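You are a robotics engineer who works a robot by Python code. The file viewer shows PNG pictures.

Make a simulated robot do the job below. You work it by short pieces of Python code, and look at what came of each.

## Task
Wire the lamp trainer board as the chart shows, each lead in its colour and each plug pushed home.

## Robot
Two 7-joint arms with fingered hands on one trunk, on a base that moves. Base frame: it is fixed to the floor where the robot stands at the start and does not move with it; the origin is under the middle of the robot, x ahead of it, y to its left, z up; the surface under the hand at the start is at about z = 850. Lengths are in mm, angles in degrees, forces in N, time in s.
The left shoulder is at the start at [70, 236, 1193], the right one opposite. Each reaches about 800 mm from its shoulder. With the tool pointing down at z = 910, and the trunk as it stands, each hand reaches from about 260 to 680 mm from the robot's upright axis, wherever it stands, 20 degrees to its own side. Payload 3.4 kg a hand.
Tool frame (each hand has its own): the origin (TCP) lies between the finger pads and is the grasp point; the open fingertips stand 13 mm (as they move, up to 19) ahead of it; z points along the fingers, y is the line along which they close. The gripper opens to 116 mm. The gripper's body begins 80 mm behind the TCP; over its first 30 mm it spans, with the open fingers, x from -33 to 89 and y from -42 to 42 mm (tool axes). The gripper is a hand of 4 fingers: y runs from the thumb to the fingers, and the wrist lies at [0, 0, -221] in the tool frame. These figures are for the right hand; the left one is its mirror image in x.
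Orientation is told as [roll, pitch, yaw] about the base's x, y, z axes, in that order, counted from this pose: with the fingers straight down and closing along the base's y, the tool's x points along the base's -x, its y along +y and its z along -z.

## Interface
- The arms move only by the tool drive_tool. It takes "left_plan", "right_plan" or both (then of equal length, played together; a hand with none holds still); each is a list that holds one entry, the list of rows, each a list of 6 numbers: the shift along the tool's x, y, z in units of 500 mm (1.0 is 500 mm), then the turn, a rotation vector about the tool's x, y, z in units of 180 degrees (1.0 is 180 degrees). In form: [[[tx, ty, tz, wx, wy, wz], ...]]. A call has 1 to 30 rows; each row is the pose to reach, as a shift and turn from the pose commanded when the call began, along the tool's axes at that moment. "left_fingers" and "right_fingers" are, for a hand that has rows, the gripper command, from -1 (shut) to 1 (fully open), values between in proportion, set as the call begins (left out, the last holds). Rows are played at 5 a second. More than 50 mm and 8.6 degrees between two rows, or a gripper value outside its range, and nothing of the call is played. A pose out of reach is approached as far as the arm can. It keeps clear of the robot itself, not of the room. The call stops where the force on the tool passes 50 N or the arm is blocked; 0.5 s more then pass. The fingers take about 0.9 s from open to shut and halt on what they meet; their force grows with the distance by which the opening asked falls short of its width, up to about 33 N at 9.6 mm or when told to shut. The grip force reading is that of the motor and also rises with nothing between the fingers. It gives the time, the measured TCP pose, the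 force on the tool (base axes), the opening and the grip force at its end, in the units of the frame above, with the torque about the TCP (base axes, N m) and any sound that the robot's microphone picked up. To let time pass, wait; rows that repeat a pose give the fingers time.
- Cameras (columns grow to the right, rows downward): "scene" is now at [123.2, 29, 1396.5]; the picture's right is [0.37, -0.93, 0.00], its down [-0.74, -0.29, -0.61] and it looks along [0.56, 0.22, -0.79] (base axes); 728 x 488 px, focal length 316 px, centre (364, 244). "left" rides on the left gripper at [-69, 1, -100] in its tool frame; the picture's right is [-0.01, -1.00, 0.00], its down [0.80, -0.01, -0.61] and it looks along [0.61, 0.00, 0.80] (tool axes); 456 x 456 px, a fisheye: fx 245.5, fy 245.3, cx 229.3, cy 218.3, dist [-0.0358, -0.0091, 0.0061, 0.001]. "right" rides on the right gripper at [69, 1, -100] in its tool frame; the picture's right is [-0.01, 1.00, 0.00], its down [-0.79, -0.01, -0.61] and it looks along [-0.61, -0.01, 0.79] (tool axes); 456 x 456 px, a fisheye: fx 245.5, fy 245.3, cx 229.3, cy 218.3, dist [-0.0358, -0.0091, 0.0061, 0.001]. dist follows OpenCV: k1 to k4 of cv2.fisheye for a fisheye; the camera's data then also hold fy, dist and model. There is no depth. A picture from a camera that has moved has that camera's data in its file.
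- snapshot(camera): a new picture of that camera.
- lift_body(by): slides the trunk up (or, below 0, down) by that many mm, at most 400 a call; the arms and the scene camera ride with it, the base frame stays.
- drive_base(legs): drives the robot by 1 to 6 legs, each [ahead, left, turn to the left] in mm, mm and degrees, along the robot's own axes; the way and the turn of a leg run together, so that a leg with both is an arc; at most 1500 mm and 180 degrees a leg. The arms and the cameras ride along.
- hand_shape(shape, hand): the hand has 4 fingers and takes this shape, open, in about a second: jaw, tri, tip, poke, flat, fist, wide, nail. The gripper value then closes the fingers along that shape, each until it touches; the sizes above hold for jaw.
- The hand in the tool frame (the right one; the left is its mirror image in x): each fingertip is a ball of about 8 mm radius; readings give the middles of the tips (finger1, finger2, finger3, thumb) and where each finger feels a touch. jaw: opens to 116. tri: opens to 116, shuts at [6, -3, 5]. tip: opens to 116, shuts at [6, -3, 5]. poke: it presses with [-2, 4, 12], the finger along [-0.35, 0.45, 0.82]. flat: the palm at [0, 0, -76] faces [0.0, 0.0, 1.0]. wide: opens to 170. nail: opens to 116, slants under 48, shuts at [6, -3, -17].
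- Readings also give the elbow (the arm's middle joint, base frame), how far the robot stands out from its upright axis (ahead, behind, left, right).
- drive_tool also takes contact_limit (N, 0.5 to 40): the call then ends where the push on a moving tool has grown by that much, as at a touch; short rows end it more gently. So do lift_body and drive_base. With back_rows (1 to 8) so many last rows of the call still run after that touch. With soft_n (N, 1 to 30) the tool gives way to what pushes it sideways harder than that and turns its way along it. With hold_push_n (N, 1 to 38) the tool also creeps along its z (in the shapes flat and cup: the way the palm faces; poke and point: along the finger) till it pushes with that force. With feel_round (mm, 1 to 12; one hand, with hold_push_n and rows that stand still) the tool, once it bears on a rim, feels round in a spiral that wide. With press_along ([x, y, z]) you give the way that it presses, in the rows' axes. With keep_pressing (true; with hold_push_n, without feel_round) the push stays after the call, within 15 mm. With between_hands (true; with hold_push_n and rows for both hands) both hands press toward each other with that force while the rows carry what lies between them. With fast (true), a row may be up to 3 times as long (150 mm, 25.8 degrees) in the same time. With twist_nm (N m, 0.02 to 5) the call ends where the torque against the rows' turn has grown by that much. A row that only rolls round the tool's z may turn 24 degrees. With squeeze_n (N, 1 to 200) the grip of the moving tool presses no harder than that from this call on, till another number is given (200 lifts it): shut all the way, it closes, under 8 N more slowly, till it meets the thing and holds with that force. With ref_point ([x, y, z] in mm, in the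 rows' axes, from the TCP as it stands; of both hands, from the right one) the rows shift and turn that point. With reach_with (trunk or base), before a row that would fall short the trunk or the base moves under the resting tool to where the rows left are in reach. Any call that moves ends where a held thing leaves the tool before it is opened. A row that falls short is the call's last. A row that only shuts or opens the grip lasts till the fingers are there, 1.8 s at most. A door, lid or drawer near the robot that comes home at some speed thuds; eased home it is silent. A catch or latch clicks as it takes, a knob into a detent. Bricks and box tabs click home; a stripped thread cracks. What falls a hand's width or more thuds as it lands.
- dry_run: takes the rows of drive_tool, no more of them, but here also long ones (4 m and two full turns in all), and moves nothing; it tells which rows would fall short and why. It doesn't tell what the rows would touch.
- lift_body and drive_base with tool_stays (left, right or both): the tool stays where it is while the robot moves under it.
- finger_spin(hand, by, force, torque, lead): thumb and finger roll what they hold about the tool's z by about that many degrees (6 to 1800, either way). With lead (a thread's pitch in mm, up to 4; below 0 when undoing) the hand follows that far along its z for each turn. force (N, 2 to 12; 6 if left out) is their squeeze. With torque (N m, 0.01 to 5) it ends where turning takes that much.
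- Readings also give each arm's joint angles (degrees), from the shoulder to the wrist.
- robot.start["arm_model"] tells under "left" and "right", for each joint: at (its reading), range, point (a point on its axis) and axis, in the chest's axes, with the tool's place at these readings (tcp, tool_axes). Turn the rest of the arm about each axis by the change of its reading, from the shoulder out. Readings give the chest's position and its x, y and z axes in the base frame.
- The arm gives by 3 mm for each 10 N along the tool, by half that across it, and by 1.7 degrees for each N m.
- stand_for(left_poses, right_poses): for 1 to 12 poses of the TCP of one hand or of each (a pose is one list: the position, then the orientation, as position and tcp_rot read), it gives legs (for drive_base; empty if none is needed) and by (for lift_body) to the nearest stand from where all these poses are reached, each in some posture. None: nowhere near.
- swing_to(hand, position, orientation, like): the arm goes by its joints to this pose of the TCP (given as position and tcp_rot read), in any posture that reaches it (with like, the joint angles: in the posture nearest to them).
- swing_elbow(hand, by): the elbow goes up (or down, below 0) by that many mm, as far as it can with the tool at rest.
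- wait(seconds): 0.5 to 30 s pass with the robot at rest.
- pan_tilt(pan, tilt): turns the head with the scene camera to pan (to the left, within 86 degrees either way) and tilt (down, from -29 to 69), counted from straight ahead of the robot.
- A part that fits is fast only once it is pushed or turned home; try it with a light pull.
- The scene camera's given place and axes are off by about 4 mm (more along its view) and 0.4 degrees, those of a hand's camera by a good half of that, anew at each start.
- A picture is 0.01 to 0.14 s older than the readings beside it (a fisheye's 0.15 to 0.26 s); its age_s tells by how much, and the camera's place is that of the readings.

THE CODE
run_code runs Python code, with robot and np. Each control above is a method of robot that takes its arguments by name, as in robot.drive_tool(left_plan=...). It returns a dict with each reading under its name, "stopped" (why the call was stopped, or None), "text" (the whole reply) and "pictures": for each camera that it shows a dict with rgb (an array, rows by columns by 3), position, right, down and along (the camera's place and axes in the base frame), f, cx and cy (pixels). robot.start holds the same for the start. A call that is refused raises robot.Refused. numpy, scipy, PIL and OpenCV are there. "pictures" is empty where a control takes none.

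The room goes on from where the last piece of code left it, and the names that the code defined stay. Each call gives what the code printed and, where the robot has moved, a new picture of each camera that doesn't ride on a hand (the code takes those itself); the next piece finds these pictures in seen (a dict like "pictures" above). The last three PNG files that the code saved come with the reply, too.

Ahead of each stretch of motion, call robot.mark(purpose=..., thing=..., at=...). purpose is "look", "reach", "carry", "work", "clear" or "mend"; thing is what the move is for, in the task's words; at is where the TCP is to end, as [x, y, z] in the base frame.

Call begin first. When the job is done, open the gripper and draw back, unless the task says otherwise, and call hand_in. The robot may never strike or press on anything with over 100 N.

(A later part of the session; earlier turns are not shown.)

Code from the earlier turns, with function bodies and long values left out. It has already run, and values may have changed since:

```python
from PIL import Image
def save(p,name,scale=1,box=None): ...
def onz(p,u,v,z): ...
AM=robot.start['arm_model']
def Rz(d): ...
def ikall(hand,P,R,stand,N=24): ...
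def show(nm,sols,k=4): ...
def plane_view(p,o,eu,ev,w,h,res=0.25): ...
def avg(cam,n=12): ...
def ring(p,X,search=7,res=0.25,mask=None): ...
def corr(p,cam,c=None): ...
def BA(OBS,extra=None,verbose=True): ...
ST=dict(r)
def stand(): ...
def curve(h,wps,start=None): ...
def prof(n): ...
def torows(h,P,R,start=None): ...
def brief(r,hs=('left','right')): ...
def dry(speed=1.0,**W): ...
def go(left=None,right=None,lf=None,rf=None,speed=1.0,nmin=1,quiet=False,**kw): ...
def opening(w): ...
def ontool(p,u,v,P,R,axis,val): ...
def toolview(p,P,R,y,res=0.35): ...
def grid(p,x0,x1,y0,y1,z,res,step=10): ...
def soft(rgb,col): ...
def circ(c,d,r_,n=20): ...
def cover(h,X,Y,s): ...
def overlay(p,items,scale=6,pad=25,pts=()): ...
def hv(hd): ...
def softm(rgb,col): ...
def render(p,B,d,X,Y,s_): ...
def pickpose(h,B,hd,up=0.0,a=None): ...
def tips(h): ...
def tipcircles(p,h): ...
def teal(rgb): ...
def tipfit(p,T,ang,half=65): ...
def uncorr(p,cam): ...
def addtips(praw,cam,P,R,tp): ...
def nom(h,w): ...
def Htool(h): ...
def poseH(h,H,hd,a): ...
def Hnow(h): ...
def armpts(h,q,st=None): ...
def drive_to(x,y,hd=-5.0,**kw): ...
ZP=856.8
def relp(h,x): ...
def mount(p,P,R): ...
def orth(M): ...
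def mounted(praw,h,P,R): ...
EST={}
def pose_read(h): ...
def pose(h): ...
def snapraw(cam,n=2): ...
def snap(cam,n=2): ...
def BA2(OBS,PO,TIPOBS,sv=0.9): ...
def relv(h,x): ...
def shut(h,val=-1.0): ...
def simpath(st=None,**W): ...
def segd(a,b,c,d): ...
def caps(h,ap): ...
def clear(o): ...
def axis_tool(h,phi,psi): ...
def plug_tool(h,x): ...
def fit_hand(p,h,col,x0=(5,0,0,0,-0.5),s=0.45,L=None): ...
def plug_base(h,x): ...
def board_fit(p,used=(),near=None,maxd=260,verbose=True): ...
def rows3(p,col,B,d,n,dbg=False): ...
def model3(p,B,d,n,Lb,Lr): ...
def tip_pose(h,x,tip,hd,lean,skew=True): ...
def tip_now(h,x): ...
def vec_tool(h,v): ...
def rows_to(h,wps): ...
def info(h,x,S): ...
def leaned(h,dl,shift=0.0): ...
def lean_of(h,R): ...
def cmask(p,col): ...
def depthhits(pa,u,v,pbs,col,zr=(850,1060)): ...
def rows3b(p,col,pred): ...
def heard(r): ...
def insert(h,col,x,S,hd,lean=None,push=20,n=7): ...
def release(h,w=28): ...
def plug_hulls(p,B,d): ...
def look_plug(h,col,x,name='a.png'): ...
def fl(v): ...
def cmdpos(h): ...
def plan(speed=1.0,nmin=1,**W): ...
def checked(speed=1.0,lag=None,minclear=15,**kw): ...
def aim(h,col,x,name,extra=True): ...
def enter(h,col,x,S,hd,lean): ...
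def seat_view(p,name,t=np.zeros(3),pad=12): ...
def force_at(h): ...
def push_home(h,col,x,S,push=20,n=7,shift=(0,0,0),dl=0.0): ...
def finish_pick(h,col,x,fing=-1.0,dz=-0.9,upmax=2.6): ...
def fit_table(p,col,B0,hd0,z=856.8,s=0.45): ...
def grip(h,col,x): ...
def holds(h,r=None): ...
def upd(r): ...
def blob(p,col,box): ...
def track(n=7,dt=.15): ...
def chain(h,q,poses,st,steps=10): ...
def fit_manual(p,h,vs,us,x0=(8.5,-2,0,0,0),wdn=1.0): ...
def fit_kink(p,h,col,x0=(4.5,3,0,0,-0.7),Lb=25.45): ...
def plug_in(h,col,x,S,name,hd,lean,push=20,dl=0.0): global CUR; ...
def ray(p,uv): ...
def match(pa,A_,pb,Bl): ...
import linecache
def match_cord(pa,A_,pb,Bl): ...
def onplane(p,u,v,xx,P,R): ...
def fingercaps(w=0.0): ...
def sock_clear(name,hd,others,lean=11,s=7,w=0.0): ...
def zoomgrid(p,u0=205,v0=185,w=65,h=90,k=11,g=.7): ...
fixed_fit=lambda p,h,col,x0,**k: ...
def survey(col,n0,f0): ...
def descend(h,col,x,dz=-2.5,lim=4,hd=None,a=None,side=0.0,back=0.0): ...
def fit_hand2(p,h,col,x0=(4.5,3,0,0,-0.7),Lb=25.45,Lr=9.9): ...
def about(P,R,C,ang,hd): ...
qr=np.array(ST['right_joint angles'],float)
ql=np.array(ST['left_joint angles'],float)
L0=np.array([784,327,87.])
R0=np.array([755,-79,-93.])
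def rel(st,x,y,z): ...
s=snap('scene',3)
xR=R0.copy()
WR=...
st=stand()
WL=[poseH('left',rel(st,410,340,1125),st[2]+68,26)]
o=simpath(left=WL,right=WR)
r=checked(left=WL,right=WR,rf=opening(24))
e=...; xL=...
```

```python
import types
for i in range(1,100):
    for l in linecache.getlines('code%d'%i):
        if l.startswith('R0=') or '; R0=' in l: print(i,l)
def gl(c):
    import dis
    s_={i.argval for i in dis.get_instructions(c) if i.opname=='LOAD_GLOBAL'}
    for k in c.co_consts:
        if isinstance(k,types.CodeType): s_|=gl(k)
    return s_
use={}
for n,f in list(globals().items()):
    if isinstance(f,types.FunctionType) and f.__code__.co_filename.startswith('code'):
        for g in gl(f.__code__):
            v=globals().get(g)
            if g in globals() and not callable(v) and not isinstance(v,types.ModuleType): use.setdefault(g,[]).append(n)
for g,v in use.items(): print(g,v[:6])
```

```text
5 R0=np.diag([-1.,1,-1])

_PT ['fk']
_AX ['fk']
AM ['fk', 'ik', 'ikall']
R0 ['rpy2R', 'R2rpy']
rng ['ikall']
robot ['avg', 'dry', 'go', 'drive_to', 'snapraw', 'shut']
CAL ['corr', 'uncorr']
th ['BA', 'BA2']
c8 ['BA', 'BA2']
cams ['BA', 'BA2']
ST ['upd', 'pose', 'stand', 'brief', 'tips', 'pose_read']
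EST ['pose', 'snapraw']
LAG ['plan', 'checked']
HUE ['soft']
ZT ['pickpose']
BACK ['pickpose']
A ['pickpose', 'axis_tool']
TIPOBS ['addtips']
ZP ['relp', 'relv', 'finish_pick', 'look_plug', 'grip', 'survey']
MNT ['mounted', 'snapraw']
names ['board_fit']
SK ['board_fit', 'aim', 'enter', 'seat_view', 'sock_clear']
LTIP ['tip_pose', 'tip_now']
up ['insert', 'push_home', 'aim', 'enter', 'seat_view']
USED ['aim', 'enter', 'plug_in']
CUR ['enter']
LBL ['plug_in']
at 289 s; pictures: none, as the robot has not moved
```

```python
R0=np.diag([-1.,1,-1]); EST.clear()
s=snap('scene',3); pR=snap('right'); pL=snap('left'); print(pose('right')[0],ST['right_position'],pose('left')[0],ST['left_position'])
xL,e=fit_table(s,'orange',L0[:2],L0[2],z=ZP); print(xL,e,xR)
WR=[poseH('right',(690,220,1010),135,30),pickpose('right',xL[:2]+[0,-10],xL[2]+3,62,60),pickpose('right',xL[:2],xL[2],24,69)]
st=stand(); WL=[poseH('left',rel(st,410,340,1125),st[2]+68,26)]
o=simpath(left=WL,right=WR); clear(o)
r=checked(left=WL,right=WR,rf=opening(24))
if r: xL,e=look_plug('right','orange',xL,'b.png'); save(snap('right'),'h.png',2)
```

```text
[ 586.   284.  1077.5] [585.6, 284.1, 1077.1] [ 531.4  638.9 1148.7] [531.3, 638.0, 1147.5]
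[782.7 326.2  83.8] 0.06524869590007992 [755. -79. -93.]
left max err 0.0 min margin 1 end q [ 132.   68. -107.  118.   90. -114. -159.] elbow [ 216.  834. 1259.]
right max err 0.0 min margin 20 end q [ 48.  45. -59.  69. 135. -50.   4.] elbow [ 499.  -13. 1049.]
clearance [207. 234. 261. 288. 314. 337. 354. 365. 378. 391. 406. 425. 440. 451. 458. 464. 470. 477. 489. 498.]
left [479.7, 770.6, 1136.5] [0.1, -26.0, 82.1] F [0.5, 0.9, -1.4] w 25.8 g 0.1 q [144.0, 66.0, -119.0, 119.0, 93.0, -110.0, -158.0]
right [786.1, 336.5, 900.9] [0.2, 69.3, -95.9] F [-1.1, -0.1, 0.3] w 22.8 g 0.1 q [57.0, 47.0, -74.0, 70.0, 148.0, -46.0, -2.0]
t 294.6 stopped None chest [171.2, 327.2, 1177.7] ["left joints allow a turn about the tool's z of: [10.0, -330.0]", "right joints allow a turn about the tool's z of: [180.0, -180.0]"]
right [783.2 330.   83.9] 0.11 back 4.2 side -1.7 up 24.8 dyaw -0.0
at 295 s; pictures: scene, b.png, h.png
```

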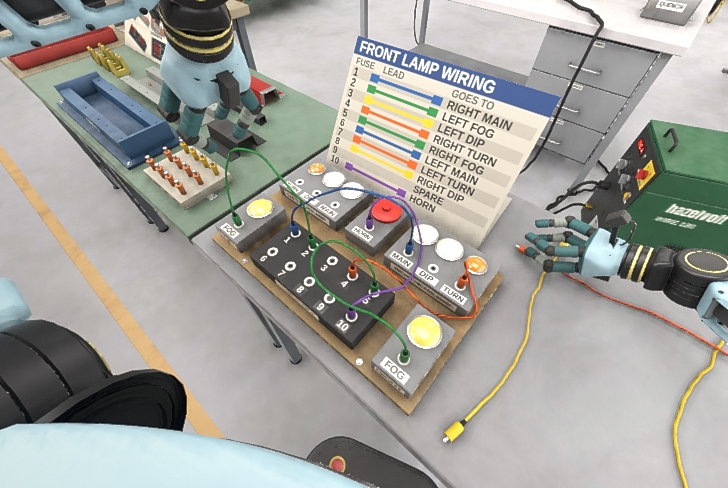

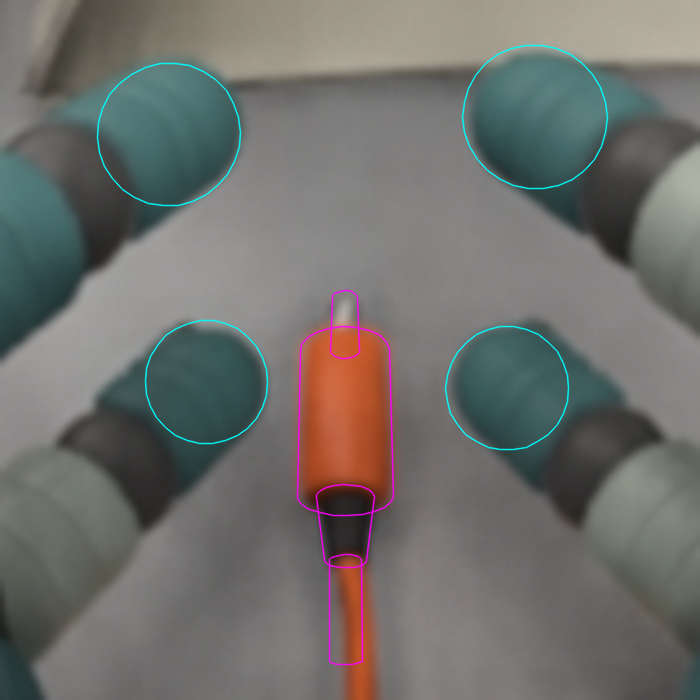

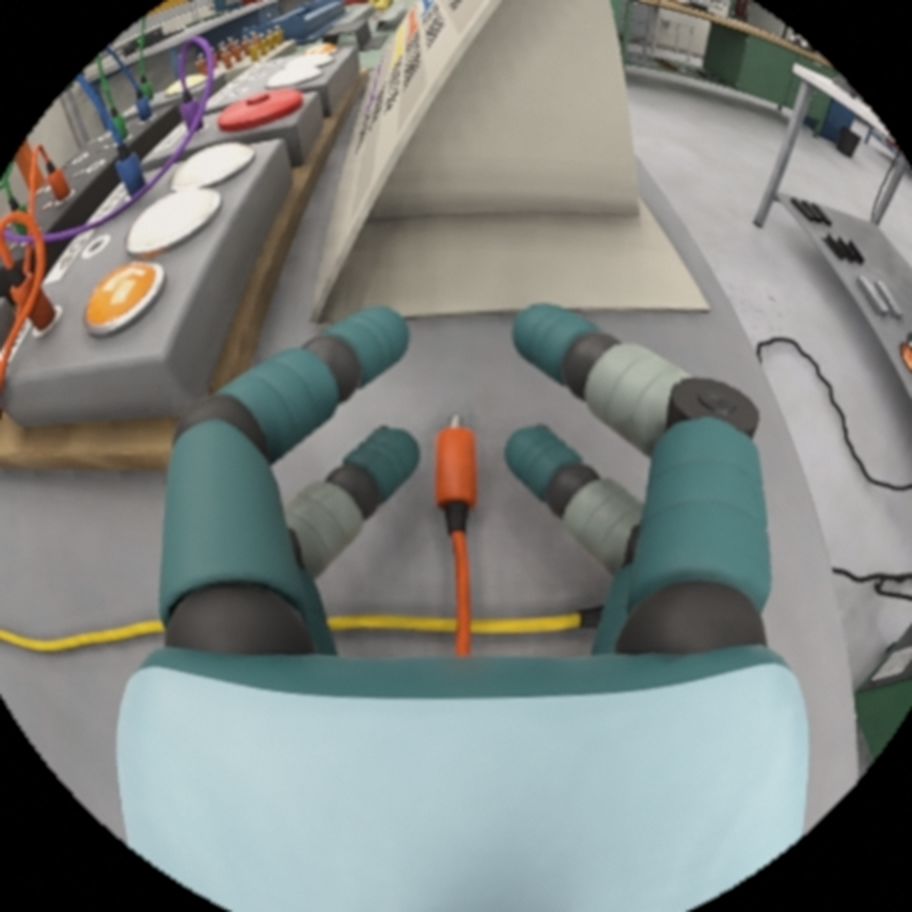

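```python
xL,e=descend('right','orange',xL,a=72,back=-0.5)
```

```text
free F [0.3, 0.6, 2.4] T [-0.11, -0.09, 0.02] [None, [-27.0, 48.0, -36.7], None, None]
right [781.1 326.9  83.7] 0.12 back 4.0 side 0.6 up 1.1 dyaw 0.3
at 296 s; pictures: scene, a.png
```

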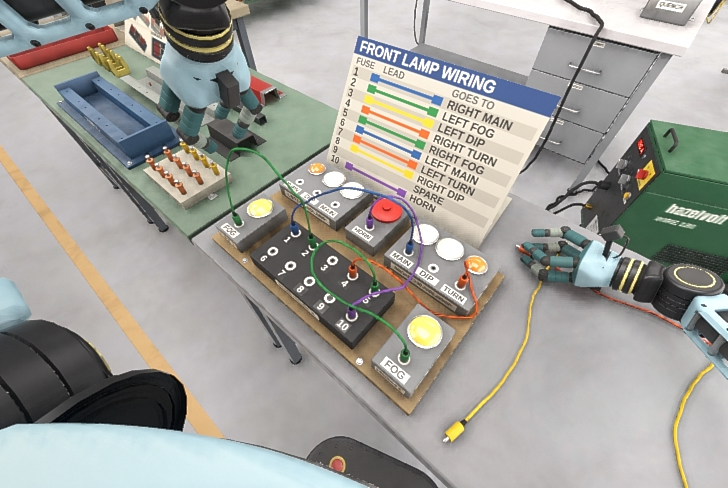

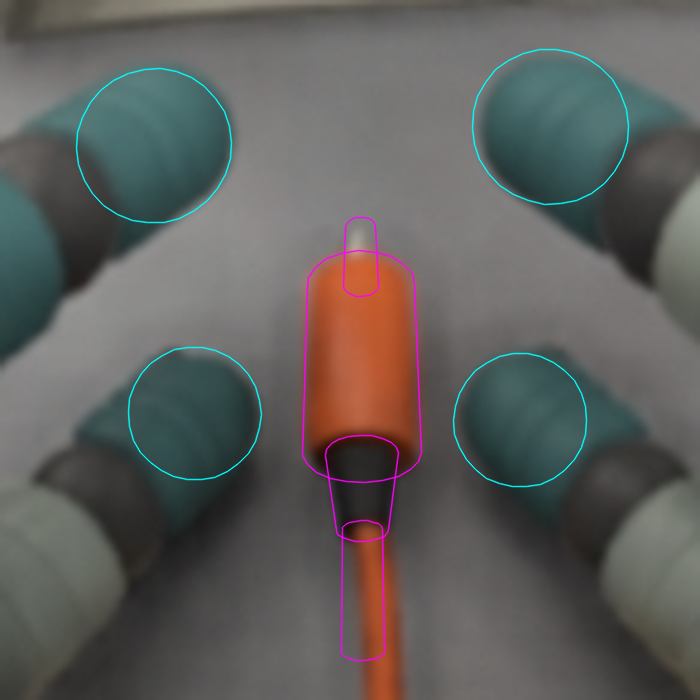

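```python
def settle(h,col,x,a_s,hd=None,fwd=0.0,lim=4,side=0.0):
    hd=x[2] if hd is None else hd; B=x[:2]+fwd*hv(hd)[:2]+side*hv(hd+90)[:2]
    r=upd(robot.drive_tool(**{h+'_plan':rows_to(h,[pickpose(h,B,hd,z,a) for z,a in zip((-0.5,-2,-3),a_s)])},contact_limit=lim))
    print(bool(r['stopped']),ST[h+'_wrist_force'],r.get(h+'_touch')); return look_plug(h,col,x)
xL,e=settle('right','orange',xL,(70.5,69.5,69.5),fwd=0.3)
```

```text
True [0.0, -1.5, 1.8] [None, [-23.8, 21.0, 13.1], [-24.2, -21.2, 11.3], None]
right [782.7 328.1  83.8] 0.12 back 4.6 side 0.5 up 0.0 dyaw -0.3
at 298 s; pictures: scene, a.png
```

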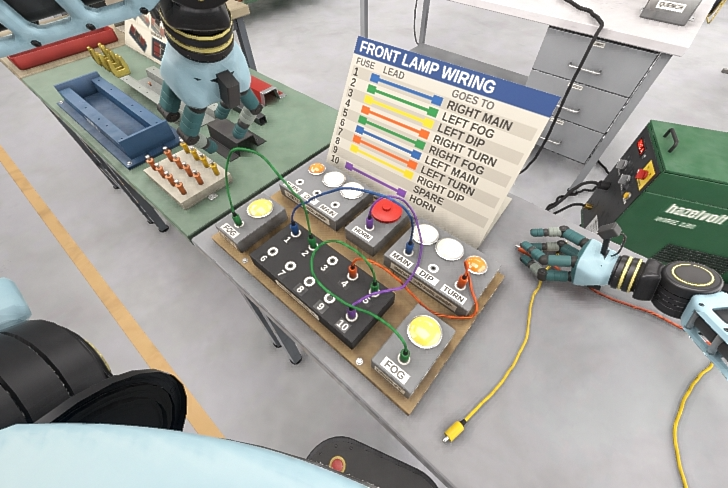

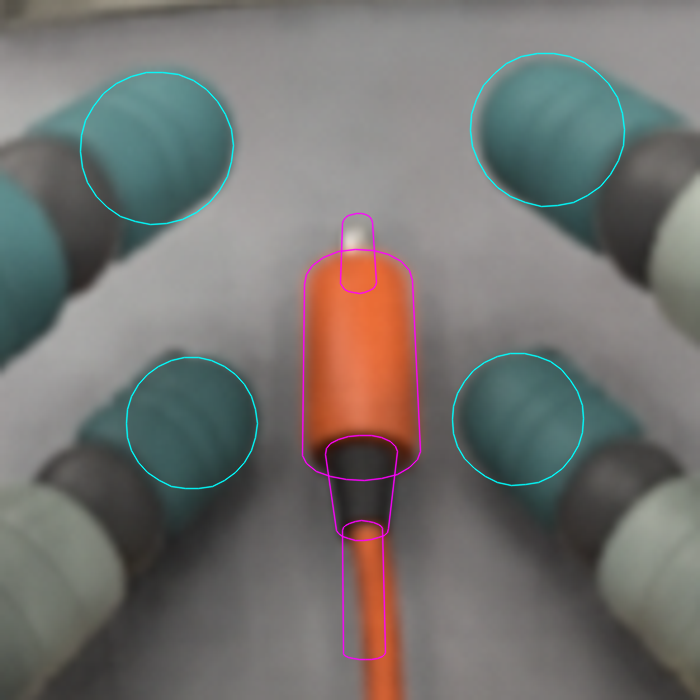

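```python
t=grip('right','orange',xL)
if holds('right'):
    H=Hnow('right')
    WR=[poseH('right',H+[-4,-8,30],85,63),poseH('right',(680,235,965),120,28),poseH('right',(560,75,940),165,0)]
    simpath(right=WR)
    robot.mark(purpose="carry", thing="second orange lead, left plug", at=fl(WR[-1][0]))
    r=checked(right=WR,speed=.9); holds('right')
    save(snap('right'),'h.png',2); save(snap('scene'),'s.png',2)
```

```text
grip 32.9 F [0.7, 0.4, 2.1] touch [None, [-19.4, 7.9, 6.3], [-18.6, -7.0, 4.0], None] [[19.3, 5.2, 3.7], [-19.0, 12.1, 5.3], [-18.8, -11.0, 4.4], [19.0, -4.3, 2.2]]
right holds: half gap 7.5, offset 0.0
right max err 0.0 min margin 3 end q [ 68.  99. -72. 141.  89. -85. -19.] elbow [ 350. -155. 1192.]
right [543.4, 80.0, 945.4] [-0.3, 0.2, -15.0] F [-0.5, -0.4, 0.2] w 2.0 g 33.1 q [74.0, 99.0, -77.0, 140.0, 89.0, -86.0, -19.0]
t 303.5 stopped None chest [169.2, 327.4, 1176.7] ['right_touch: [-, [-19.1, 6.9, 5.0], [-18.2, -7.0, 3.9], -]', "right joints allow a turn about the tool's z of: [190.0, -150.0]"]
right holds: half gap 7.0, offset -0.4
at 303 s; pictures: scene, a.png, h.png, s.png
```

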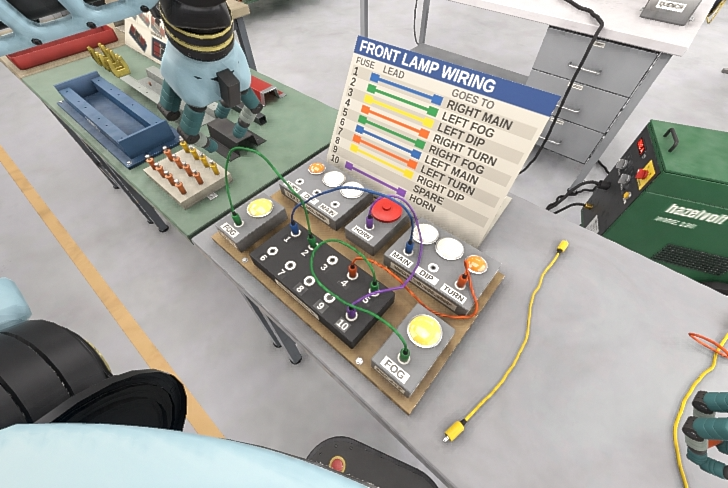

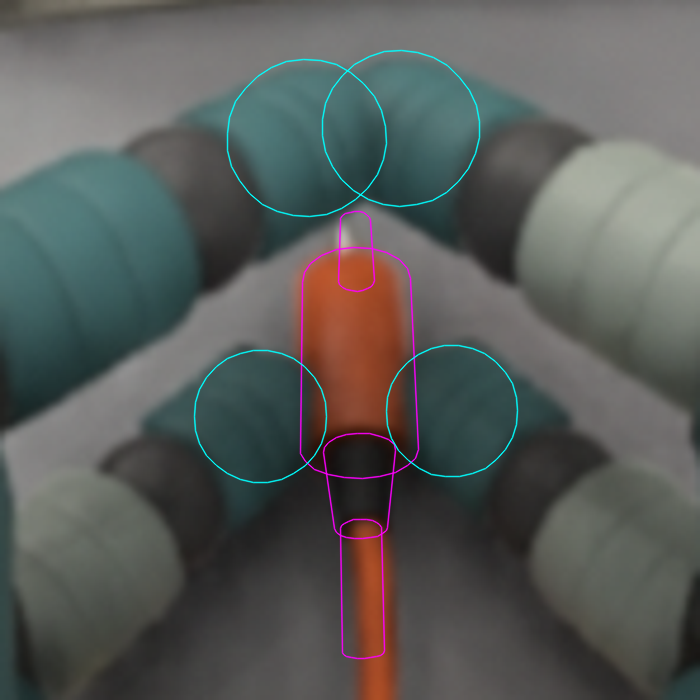

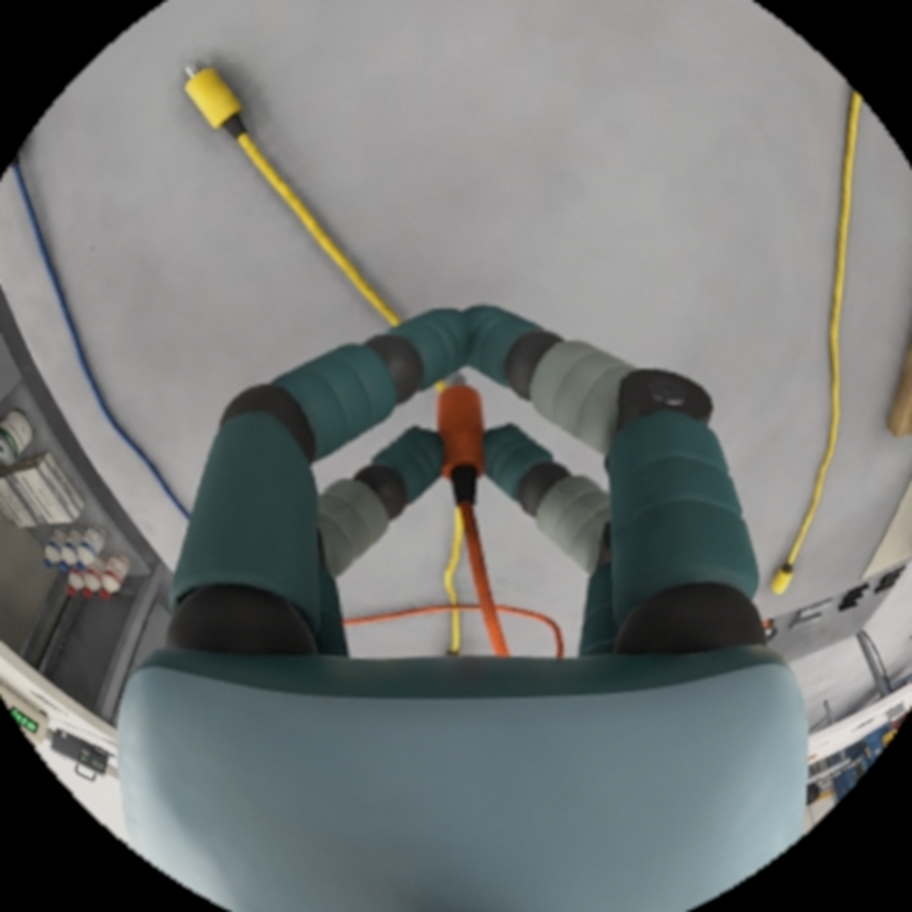

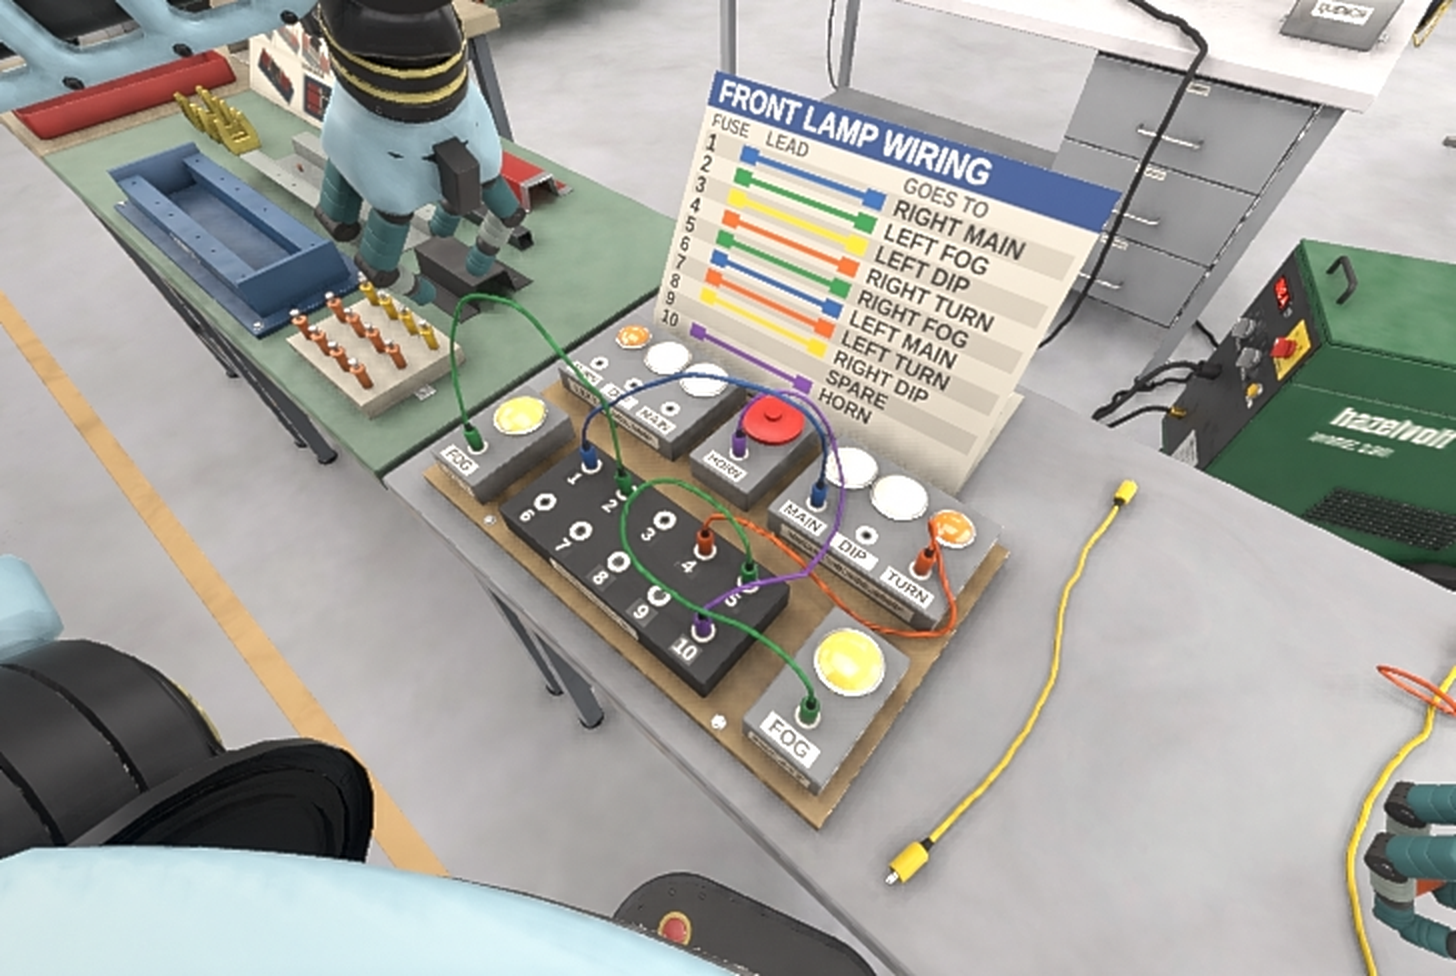

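```python
robot.mark(purpose="reach", thing="second orange lead, right plug", at=[755,-84,876])
r=drive_to(160,165,-28,tool_stays='right'); brief(r,['left','right']); holds('right')
s=snap('scene',3); save(s,'s.png',2); Image.fromarray(grid(s,500,900,-200,200,ZP,.45,50)).save('b.png')
```

```text
stand [ 160.5  170.4  -29.8 1174.7] None
left [696.5, 276.3, 1135.6] [0.1, -25.9, 38.0] F [-0.3, 0.4, -0.1] w 25.8 g 0.1 q [144.0, 66.0, -119.0, 119.0, 94.0, -110.0, -159.0]
right [539.0, 71.0, 943.8] [-0.4, 0.2, -16.5] F [0.1, -0.9, 0.9] w 2.0 g 32.9 q [83.0, -1.0, -85.0, 89.0, 83.0, -95.0, -14.0]
t 311.9 stopped None chest [166.0, 170.4, 1174.7] ['right_touch: [-, [-18.7, 7.0, 5.0], [-18.3, -7.1, 3.6], -]']
right holds: half gap 7.0, offset -0.5
at 312 s; pictures: scene, s.png, b.png
```

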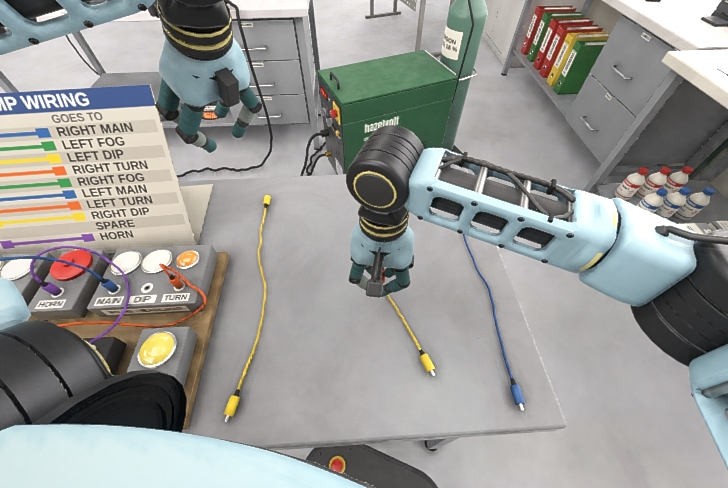

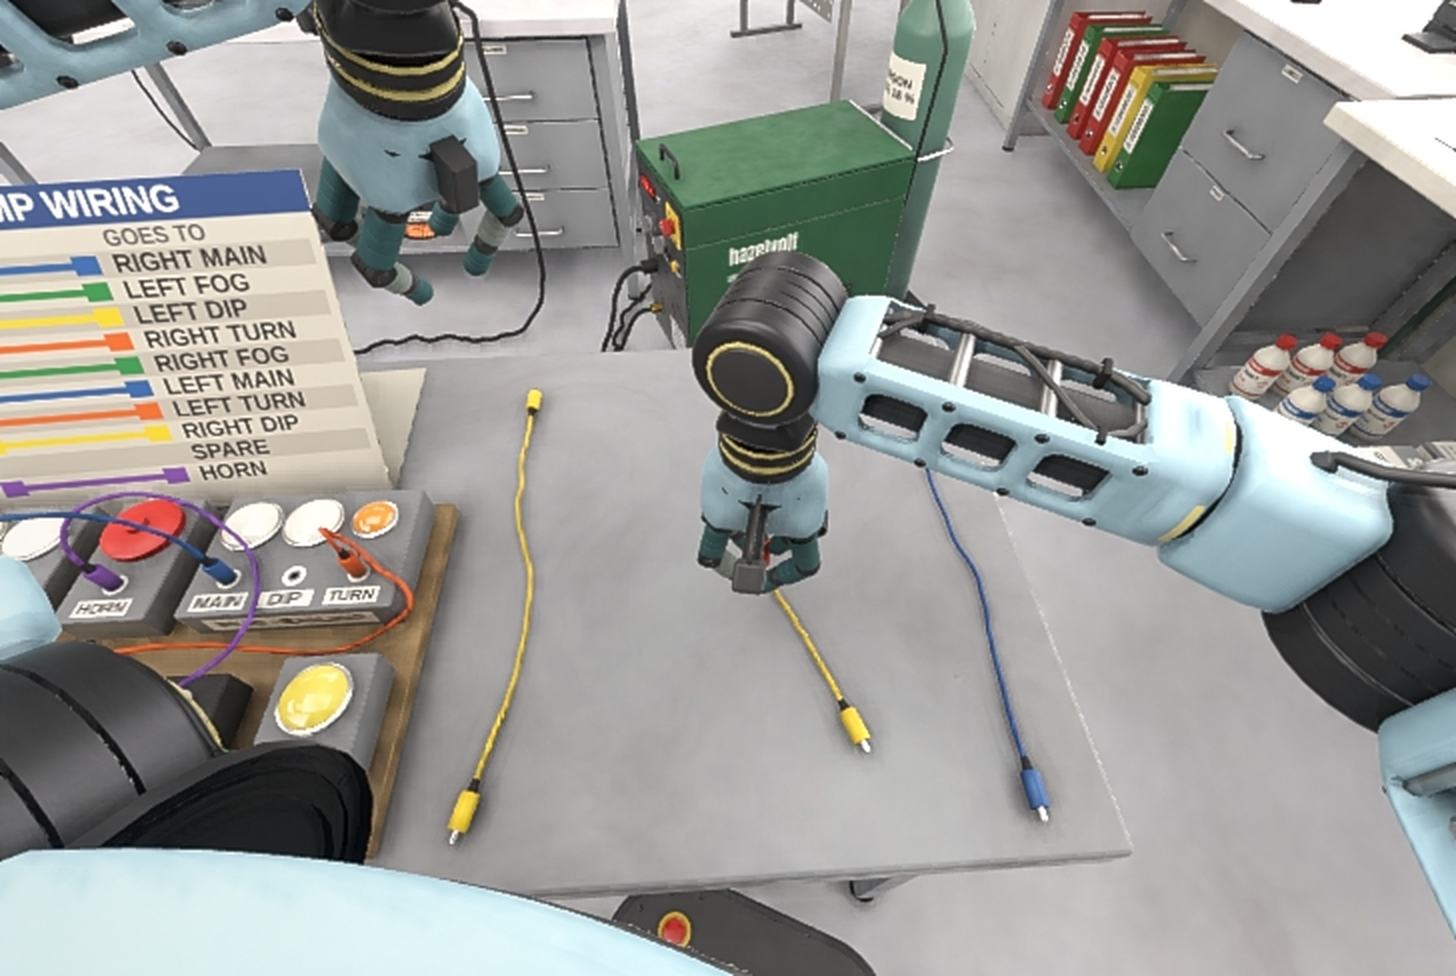

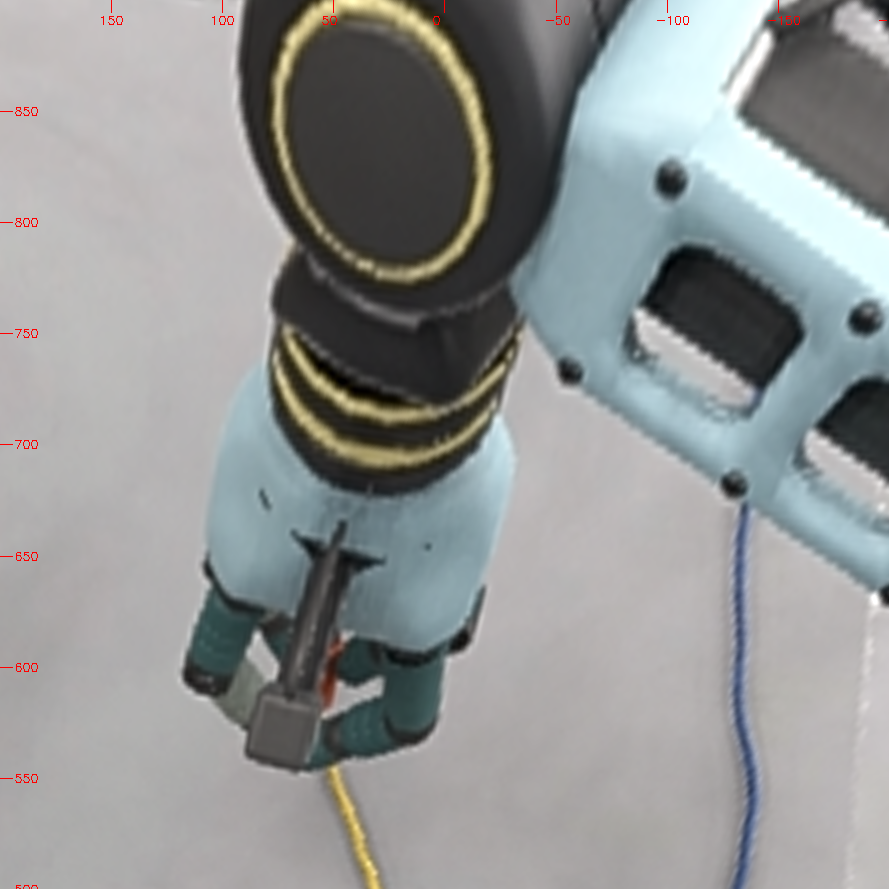

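```python
WL=[poseH('left',(730,170,1090),-10,45),poseH('left',(755,20,1010),-60,60),pickpose('left',xR[:2]+[0,6],xR[2]+3,85,64)]
WR=[poseH('right',(500,40,928),172,0)]
o=simpath(left=WL,right=WR); clear(o)
rr=dry(left=WL,right=WR); save(snap('left'),'h.png',2)
```

```text
left max err 139.5 min margin 0 end q [  82.   42.  -99.   78.  -33.   25. -158.] elbow [ 612.  374. 1140.]
right max err 0.0 min margin 21 end q [ 94.  10. -97. 107.  92. -83. -16.] elbow [ 334. -222. 1189.]
clearance [120. 114. 109. 100.  50.  16.  71.  63.  61.  63.  73.  92. 110. 121. 132. 145. 158. 165.]
18 left hand would fall short: row 5, 6, 7, 8, 9, 10, 11, 12, 13, 14, 15, 16, 17, 18 (row 5: joint 3, 7 at its end (1 is at the shoulder); short by 19.0 mm and 8.0 degrees; another posture of the arm reaches the last pose; with reach_with the robot looks for a place from which the rows are in reach)
left fingertips at the last pose, as now bent (base frame): [[776.0, -97.0, 978.0], [776.0, -80.0, 944.0], [734.0, -79.0, 944.0], [734.0, -97.0, 978.0]]
right fingertips at the last pose, as now bent (base frame): [[462.0, 49.0, 929.0], [500.0, 51.0, 928.0], [497.0, 28.0, 929.0], [462.0, 40.0, 931.0]]
at 312 s; pictures: scene, h.png
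```

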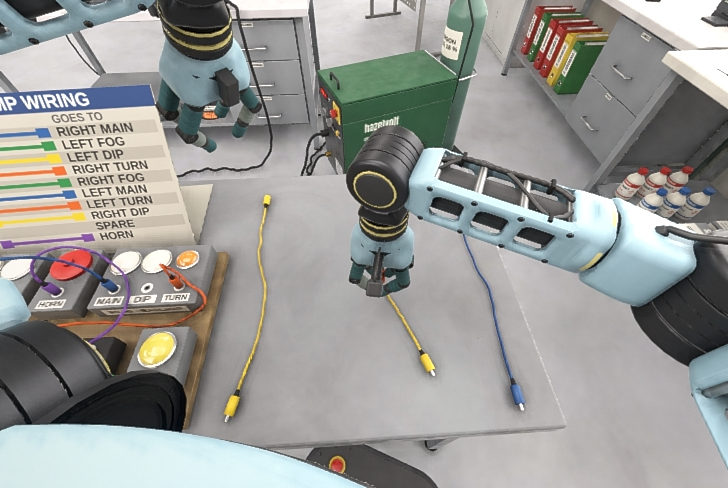

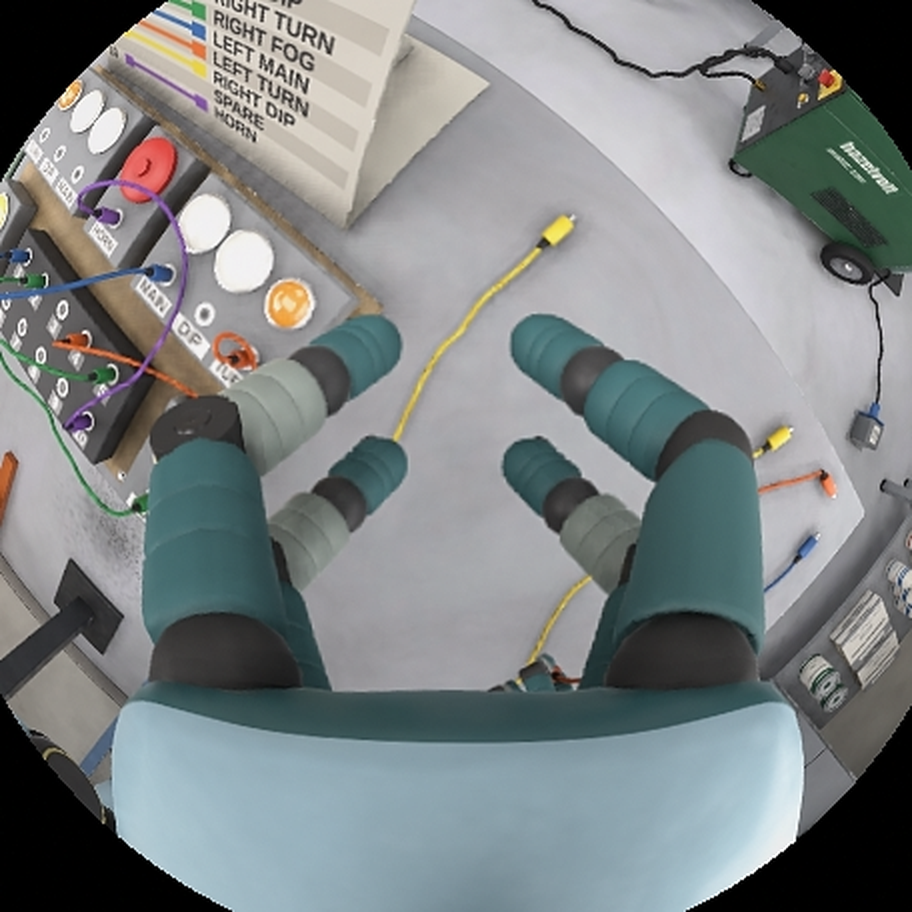

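```python
pL=snap('left',4); Image.fromarray(grid(pL,700,940,-200,60,ZP,.28,20)).save('b.png')
print(onz(pL,828/2,485/2,ZP)); pR=snap('right',3); save(pR,'h.png',2)
```

```text
[ 861.2 -118.3  856.8]
at 312 s; pictures: b.png, h.png
```

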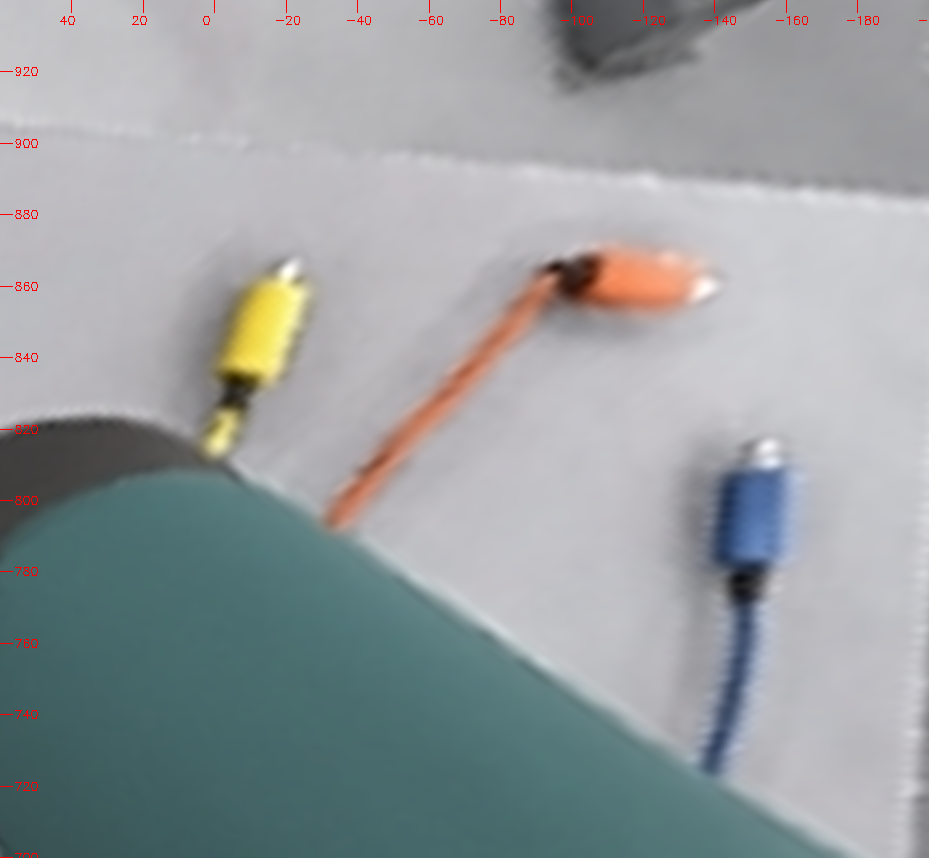

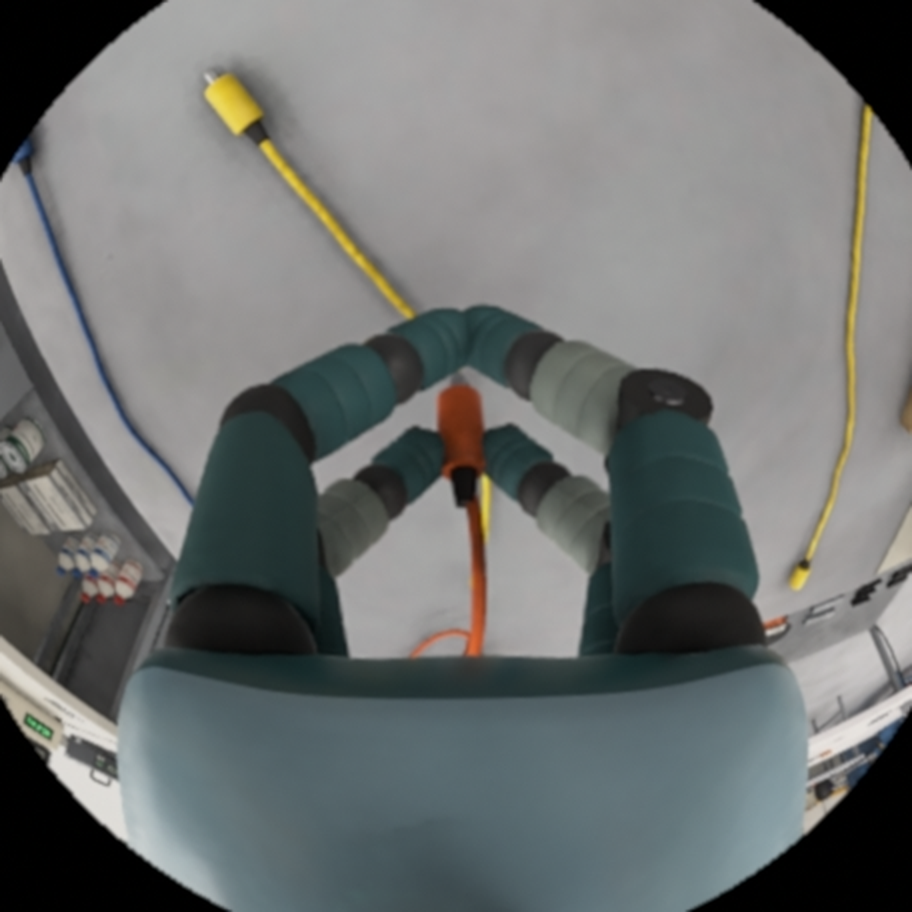

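```python
WR=[poseH('right',(520,125,935),185,0),poseH('right',(482,168,930),205,0)]
simpath(right=WR)
robot.mark(purpose="mend", thing="second orange lead: roll its free plug back from the edge", at=fl(WR[-1][0]))
r=checked(right=WR,speed=.35); holds('right')
pL=snap('left',3); s=snap('scene',3)
Image.fromarray(np.hstack([grid(pL,620,900,-200,60,ZP,.38,20),grid(s,620,900,-200,60,ZP,.38,20)])).save('b.png')
```

```text
right max err 0.0 min margin 12 end q [ 90. -11. -93.  97.  90. -87. -37.] elbow [ 375. -131. 1174.]
right [464.3, 158.5, 933.5] [-0.1, -0.1, 25.0] F [-0.5, 0.4, -0.5] w 2.0 g 32.9 q [82.0, -10.0, -88.0, 98.0, 82.0, -94.0, -37.0]
t 316.4 stopped None chest [165.7, 170.5, 1174.7] ['right_touch: [-, [-18.2, 6.9, 5.4], [-18.2, -6.8, 3.4], -]', "right joints allow a turn about the tool's z of: [210.0, -130.0]"]
right holds: half gap 6.8, offset -0.8
at 316 s; pictures: scene, b.png
```

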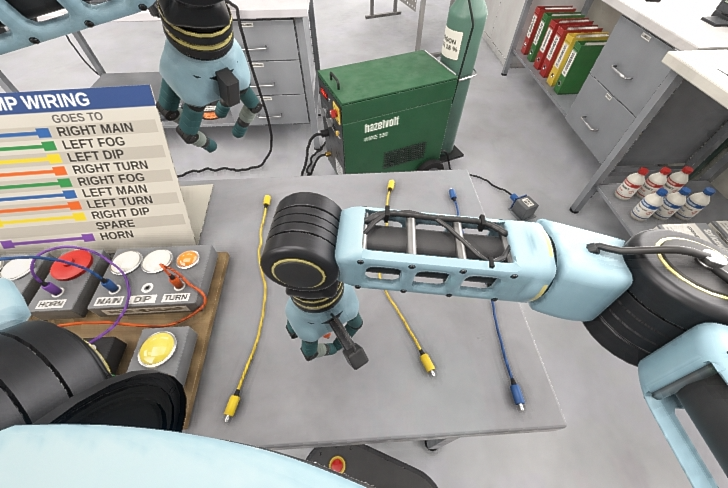

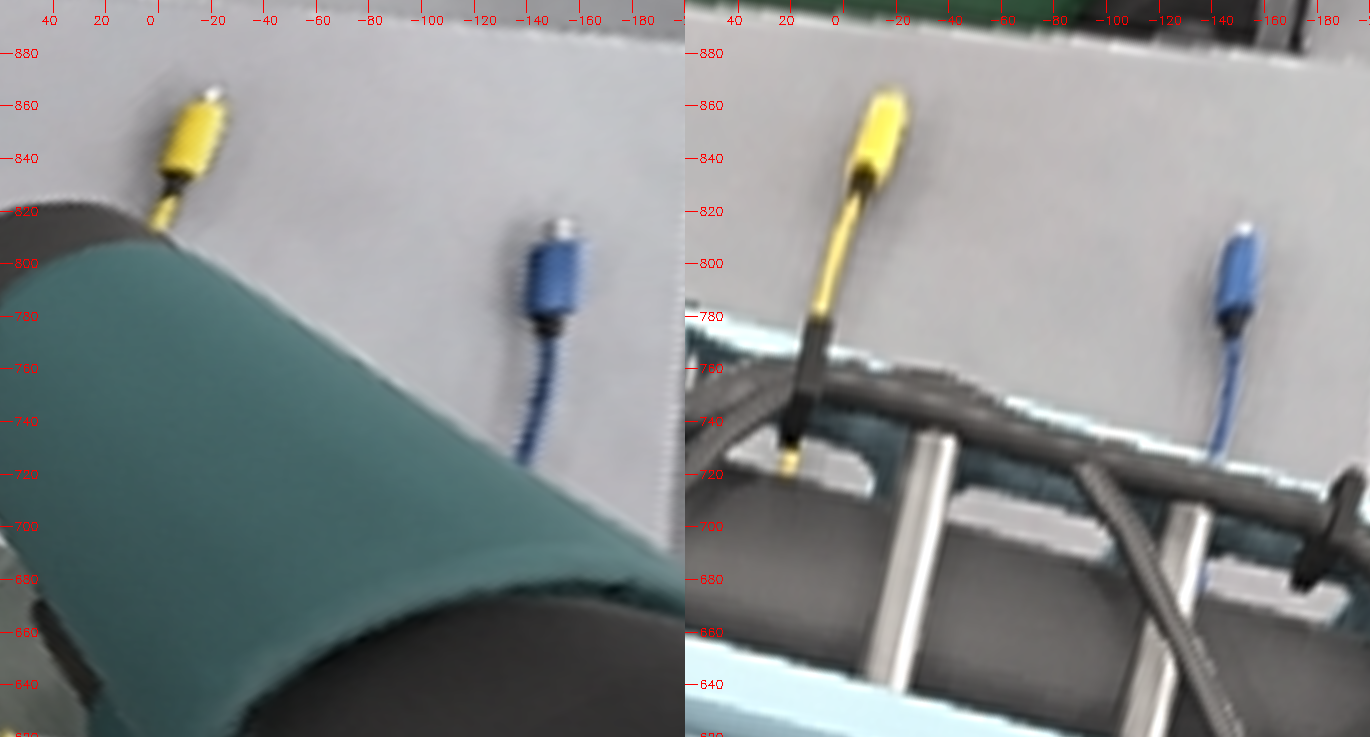

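```python
pR=snap('right',3); Image.fromarray(np.hstack([pL['rgb'],pR['rgb']])).resize((1824,912),Image.LANCZOS).save('h.png')
xR=np.array([725,-88,-96.])
for nm,WL in {
 'a':[poseH('left',(770,260,1090),15,52),poseH('left',(780,110,1030),-35,66),pickpose('left',xR[:2]+[0,6],xR[2]+3,85,66)],
 'b':[poseH('left',(790,250,1060),15,60),poseH('left',(800,90,980),-35,70),pickpose('left',xR[:2]+[0,6],xR[2]+3,70,68)],
 'c':[poseH('left',(790,260,1050),20,55),poseH('left',(830,120,960),-25,70),poseH('left',(790,-20,940),-65,72),pickpose('left',xR[:2]+[0,6],xR[2]+3,70,70)],
 }.items():
    print(nm); o=simpath(left=WL); clear(o); rr=dry(left=WL)
show('pick',ikall('left',*pickpose('left',xR[:2],xR[2],0,72),stand()))
```

```text
a
left max err 12.1 min margin 0 end q [  74.   43.  -89.   82.  -44.   25. -154.] elbow [ 607.  381. 1116.]
clearance [135. 138. 124. 106.  88.  75.  63.  57.  56.  63.  75.  92. 107. 118. 127. 134. 137. 134. 130.]
19 left hand would fall short: row 6, 7, 8, 9, 10, 11, 12, 13 (row 6: joint 3, 7 at its end (1 is at the shoulder); short by 4.0 mm and 3.0 degrees; another posture of the arm reaches the last pose; with reach_with the robot looks for a place from which the rows are in reach)
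left fingertips at the last pose, as now bent (base frame): [[744.0, -106.0, 978.0], [745.0, -90.0, 943.0], [703.0, -87.0, 944.0], [702.0, -104.0, 978.0]]
b
left max err 0.0 min margin 0 end q [  62.   42.  -75.   81.  -53.   29. -153.] elbow [ 595.  382. 1078.]
clearance [134. 131. 114.  97.  79.  65.  62.  63.  67.  71.  72.  79.  93. 106. 117. 125. 130. 130. 126. 121.]
20 every row is in reach
left fingertips at the last pose, as now bent (base frame): [[744.0, -105.0, 964.0], [745.0, -90.0, 928.0], [703.0, -87.0, 929.0], [702.0, -102.0, 964.0]]
c
left max err 0.0 min margin 2 end q [  54.   40.  -63.   81.  -61.   32. -152.] elbow [ 583.  381. 1052.]
clearance [135. 128. 111.  95.  82.  81.  83.  87.  83.  84.  91. 100. 108. 116. 122. 129. 130. 125. 120. 116.]
20 every row is in reach
left fingertips at the last pose, as now bent (base frame): [[744.0, -103.0, 964.0], [745.0, -90.0, 928.0], [703.0, -87.0, 929.0], [702.0, -101.0, 964.0]]
pick 6
    [ 35.  20. -31.  65.  99. -51.  14.] m 43 elbow [527. 325. 974.]
    [  79.   32. -118.   65.   27.   33.  144.] m 28 elbow [ 609.  329. 1115.]
    [  85.   28. -129.   65. -137.  -36.  -44.] m 18 elbow [ 611.  314. 1134.]
    [  33.   18.  -27.   65.  -84.   53. -165.] m 7 elbow [522. 320. 969.]
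at 316 s; pictures: scene, h.png
```

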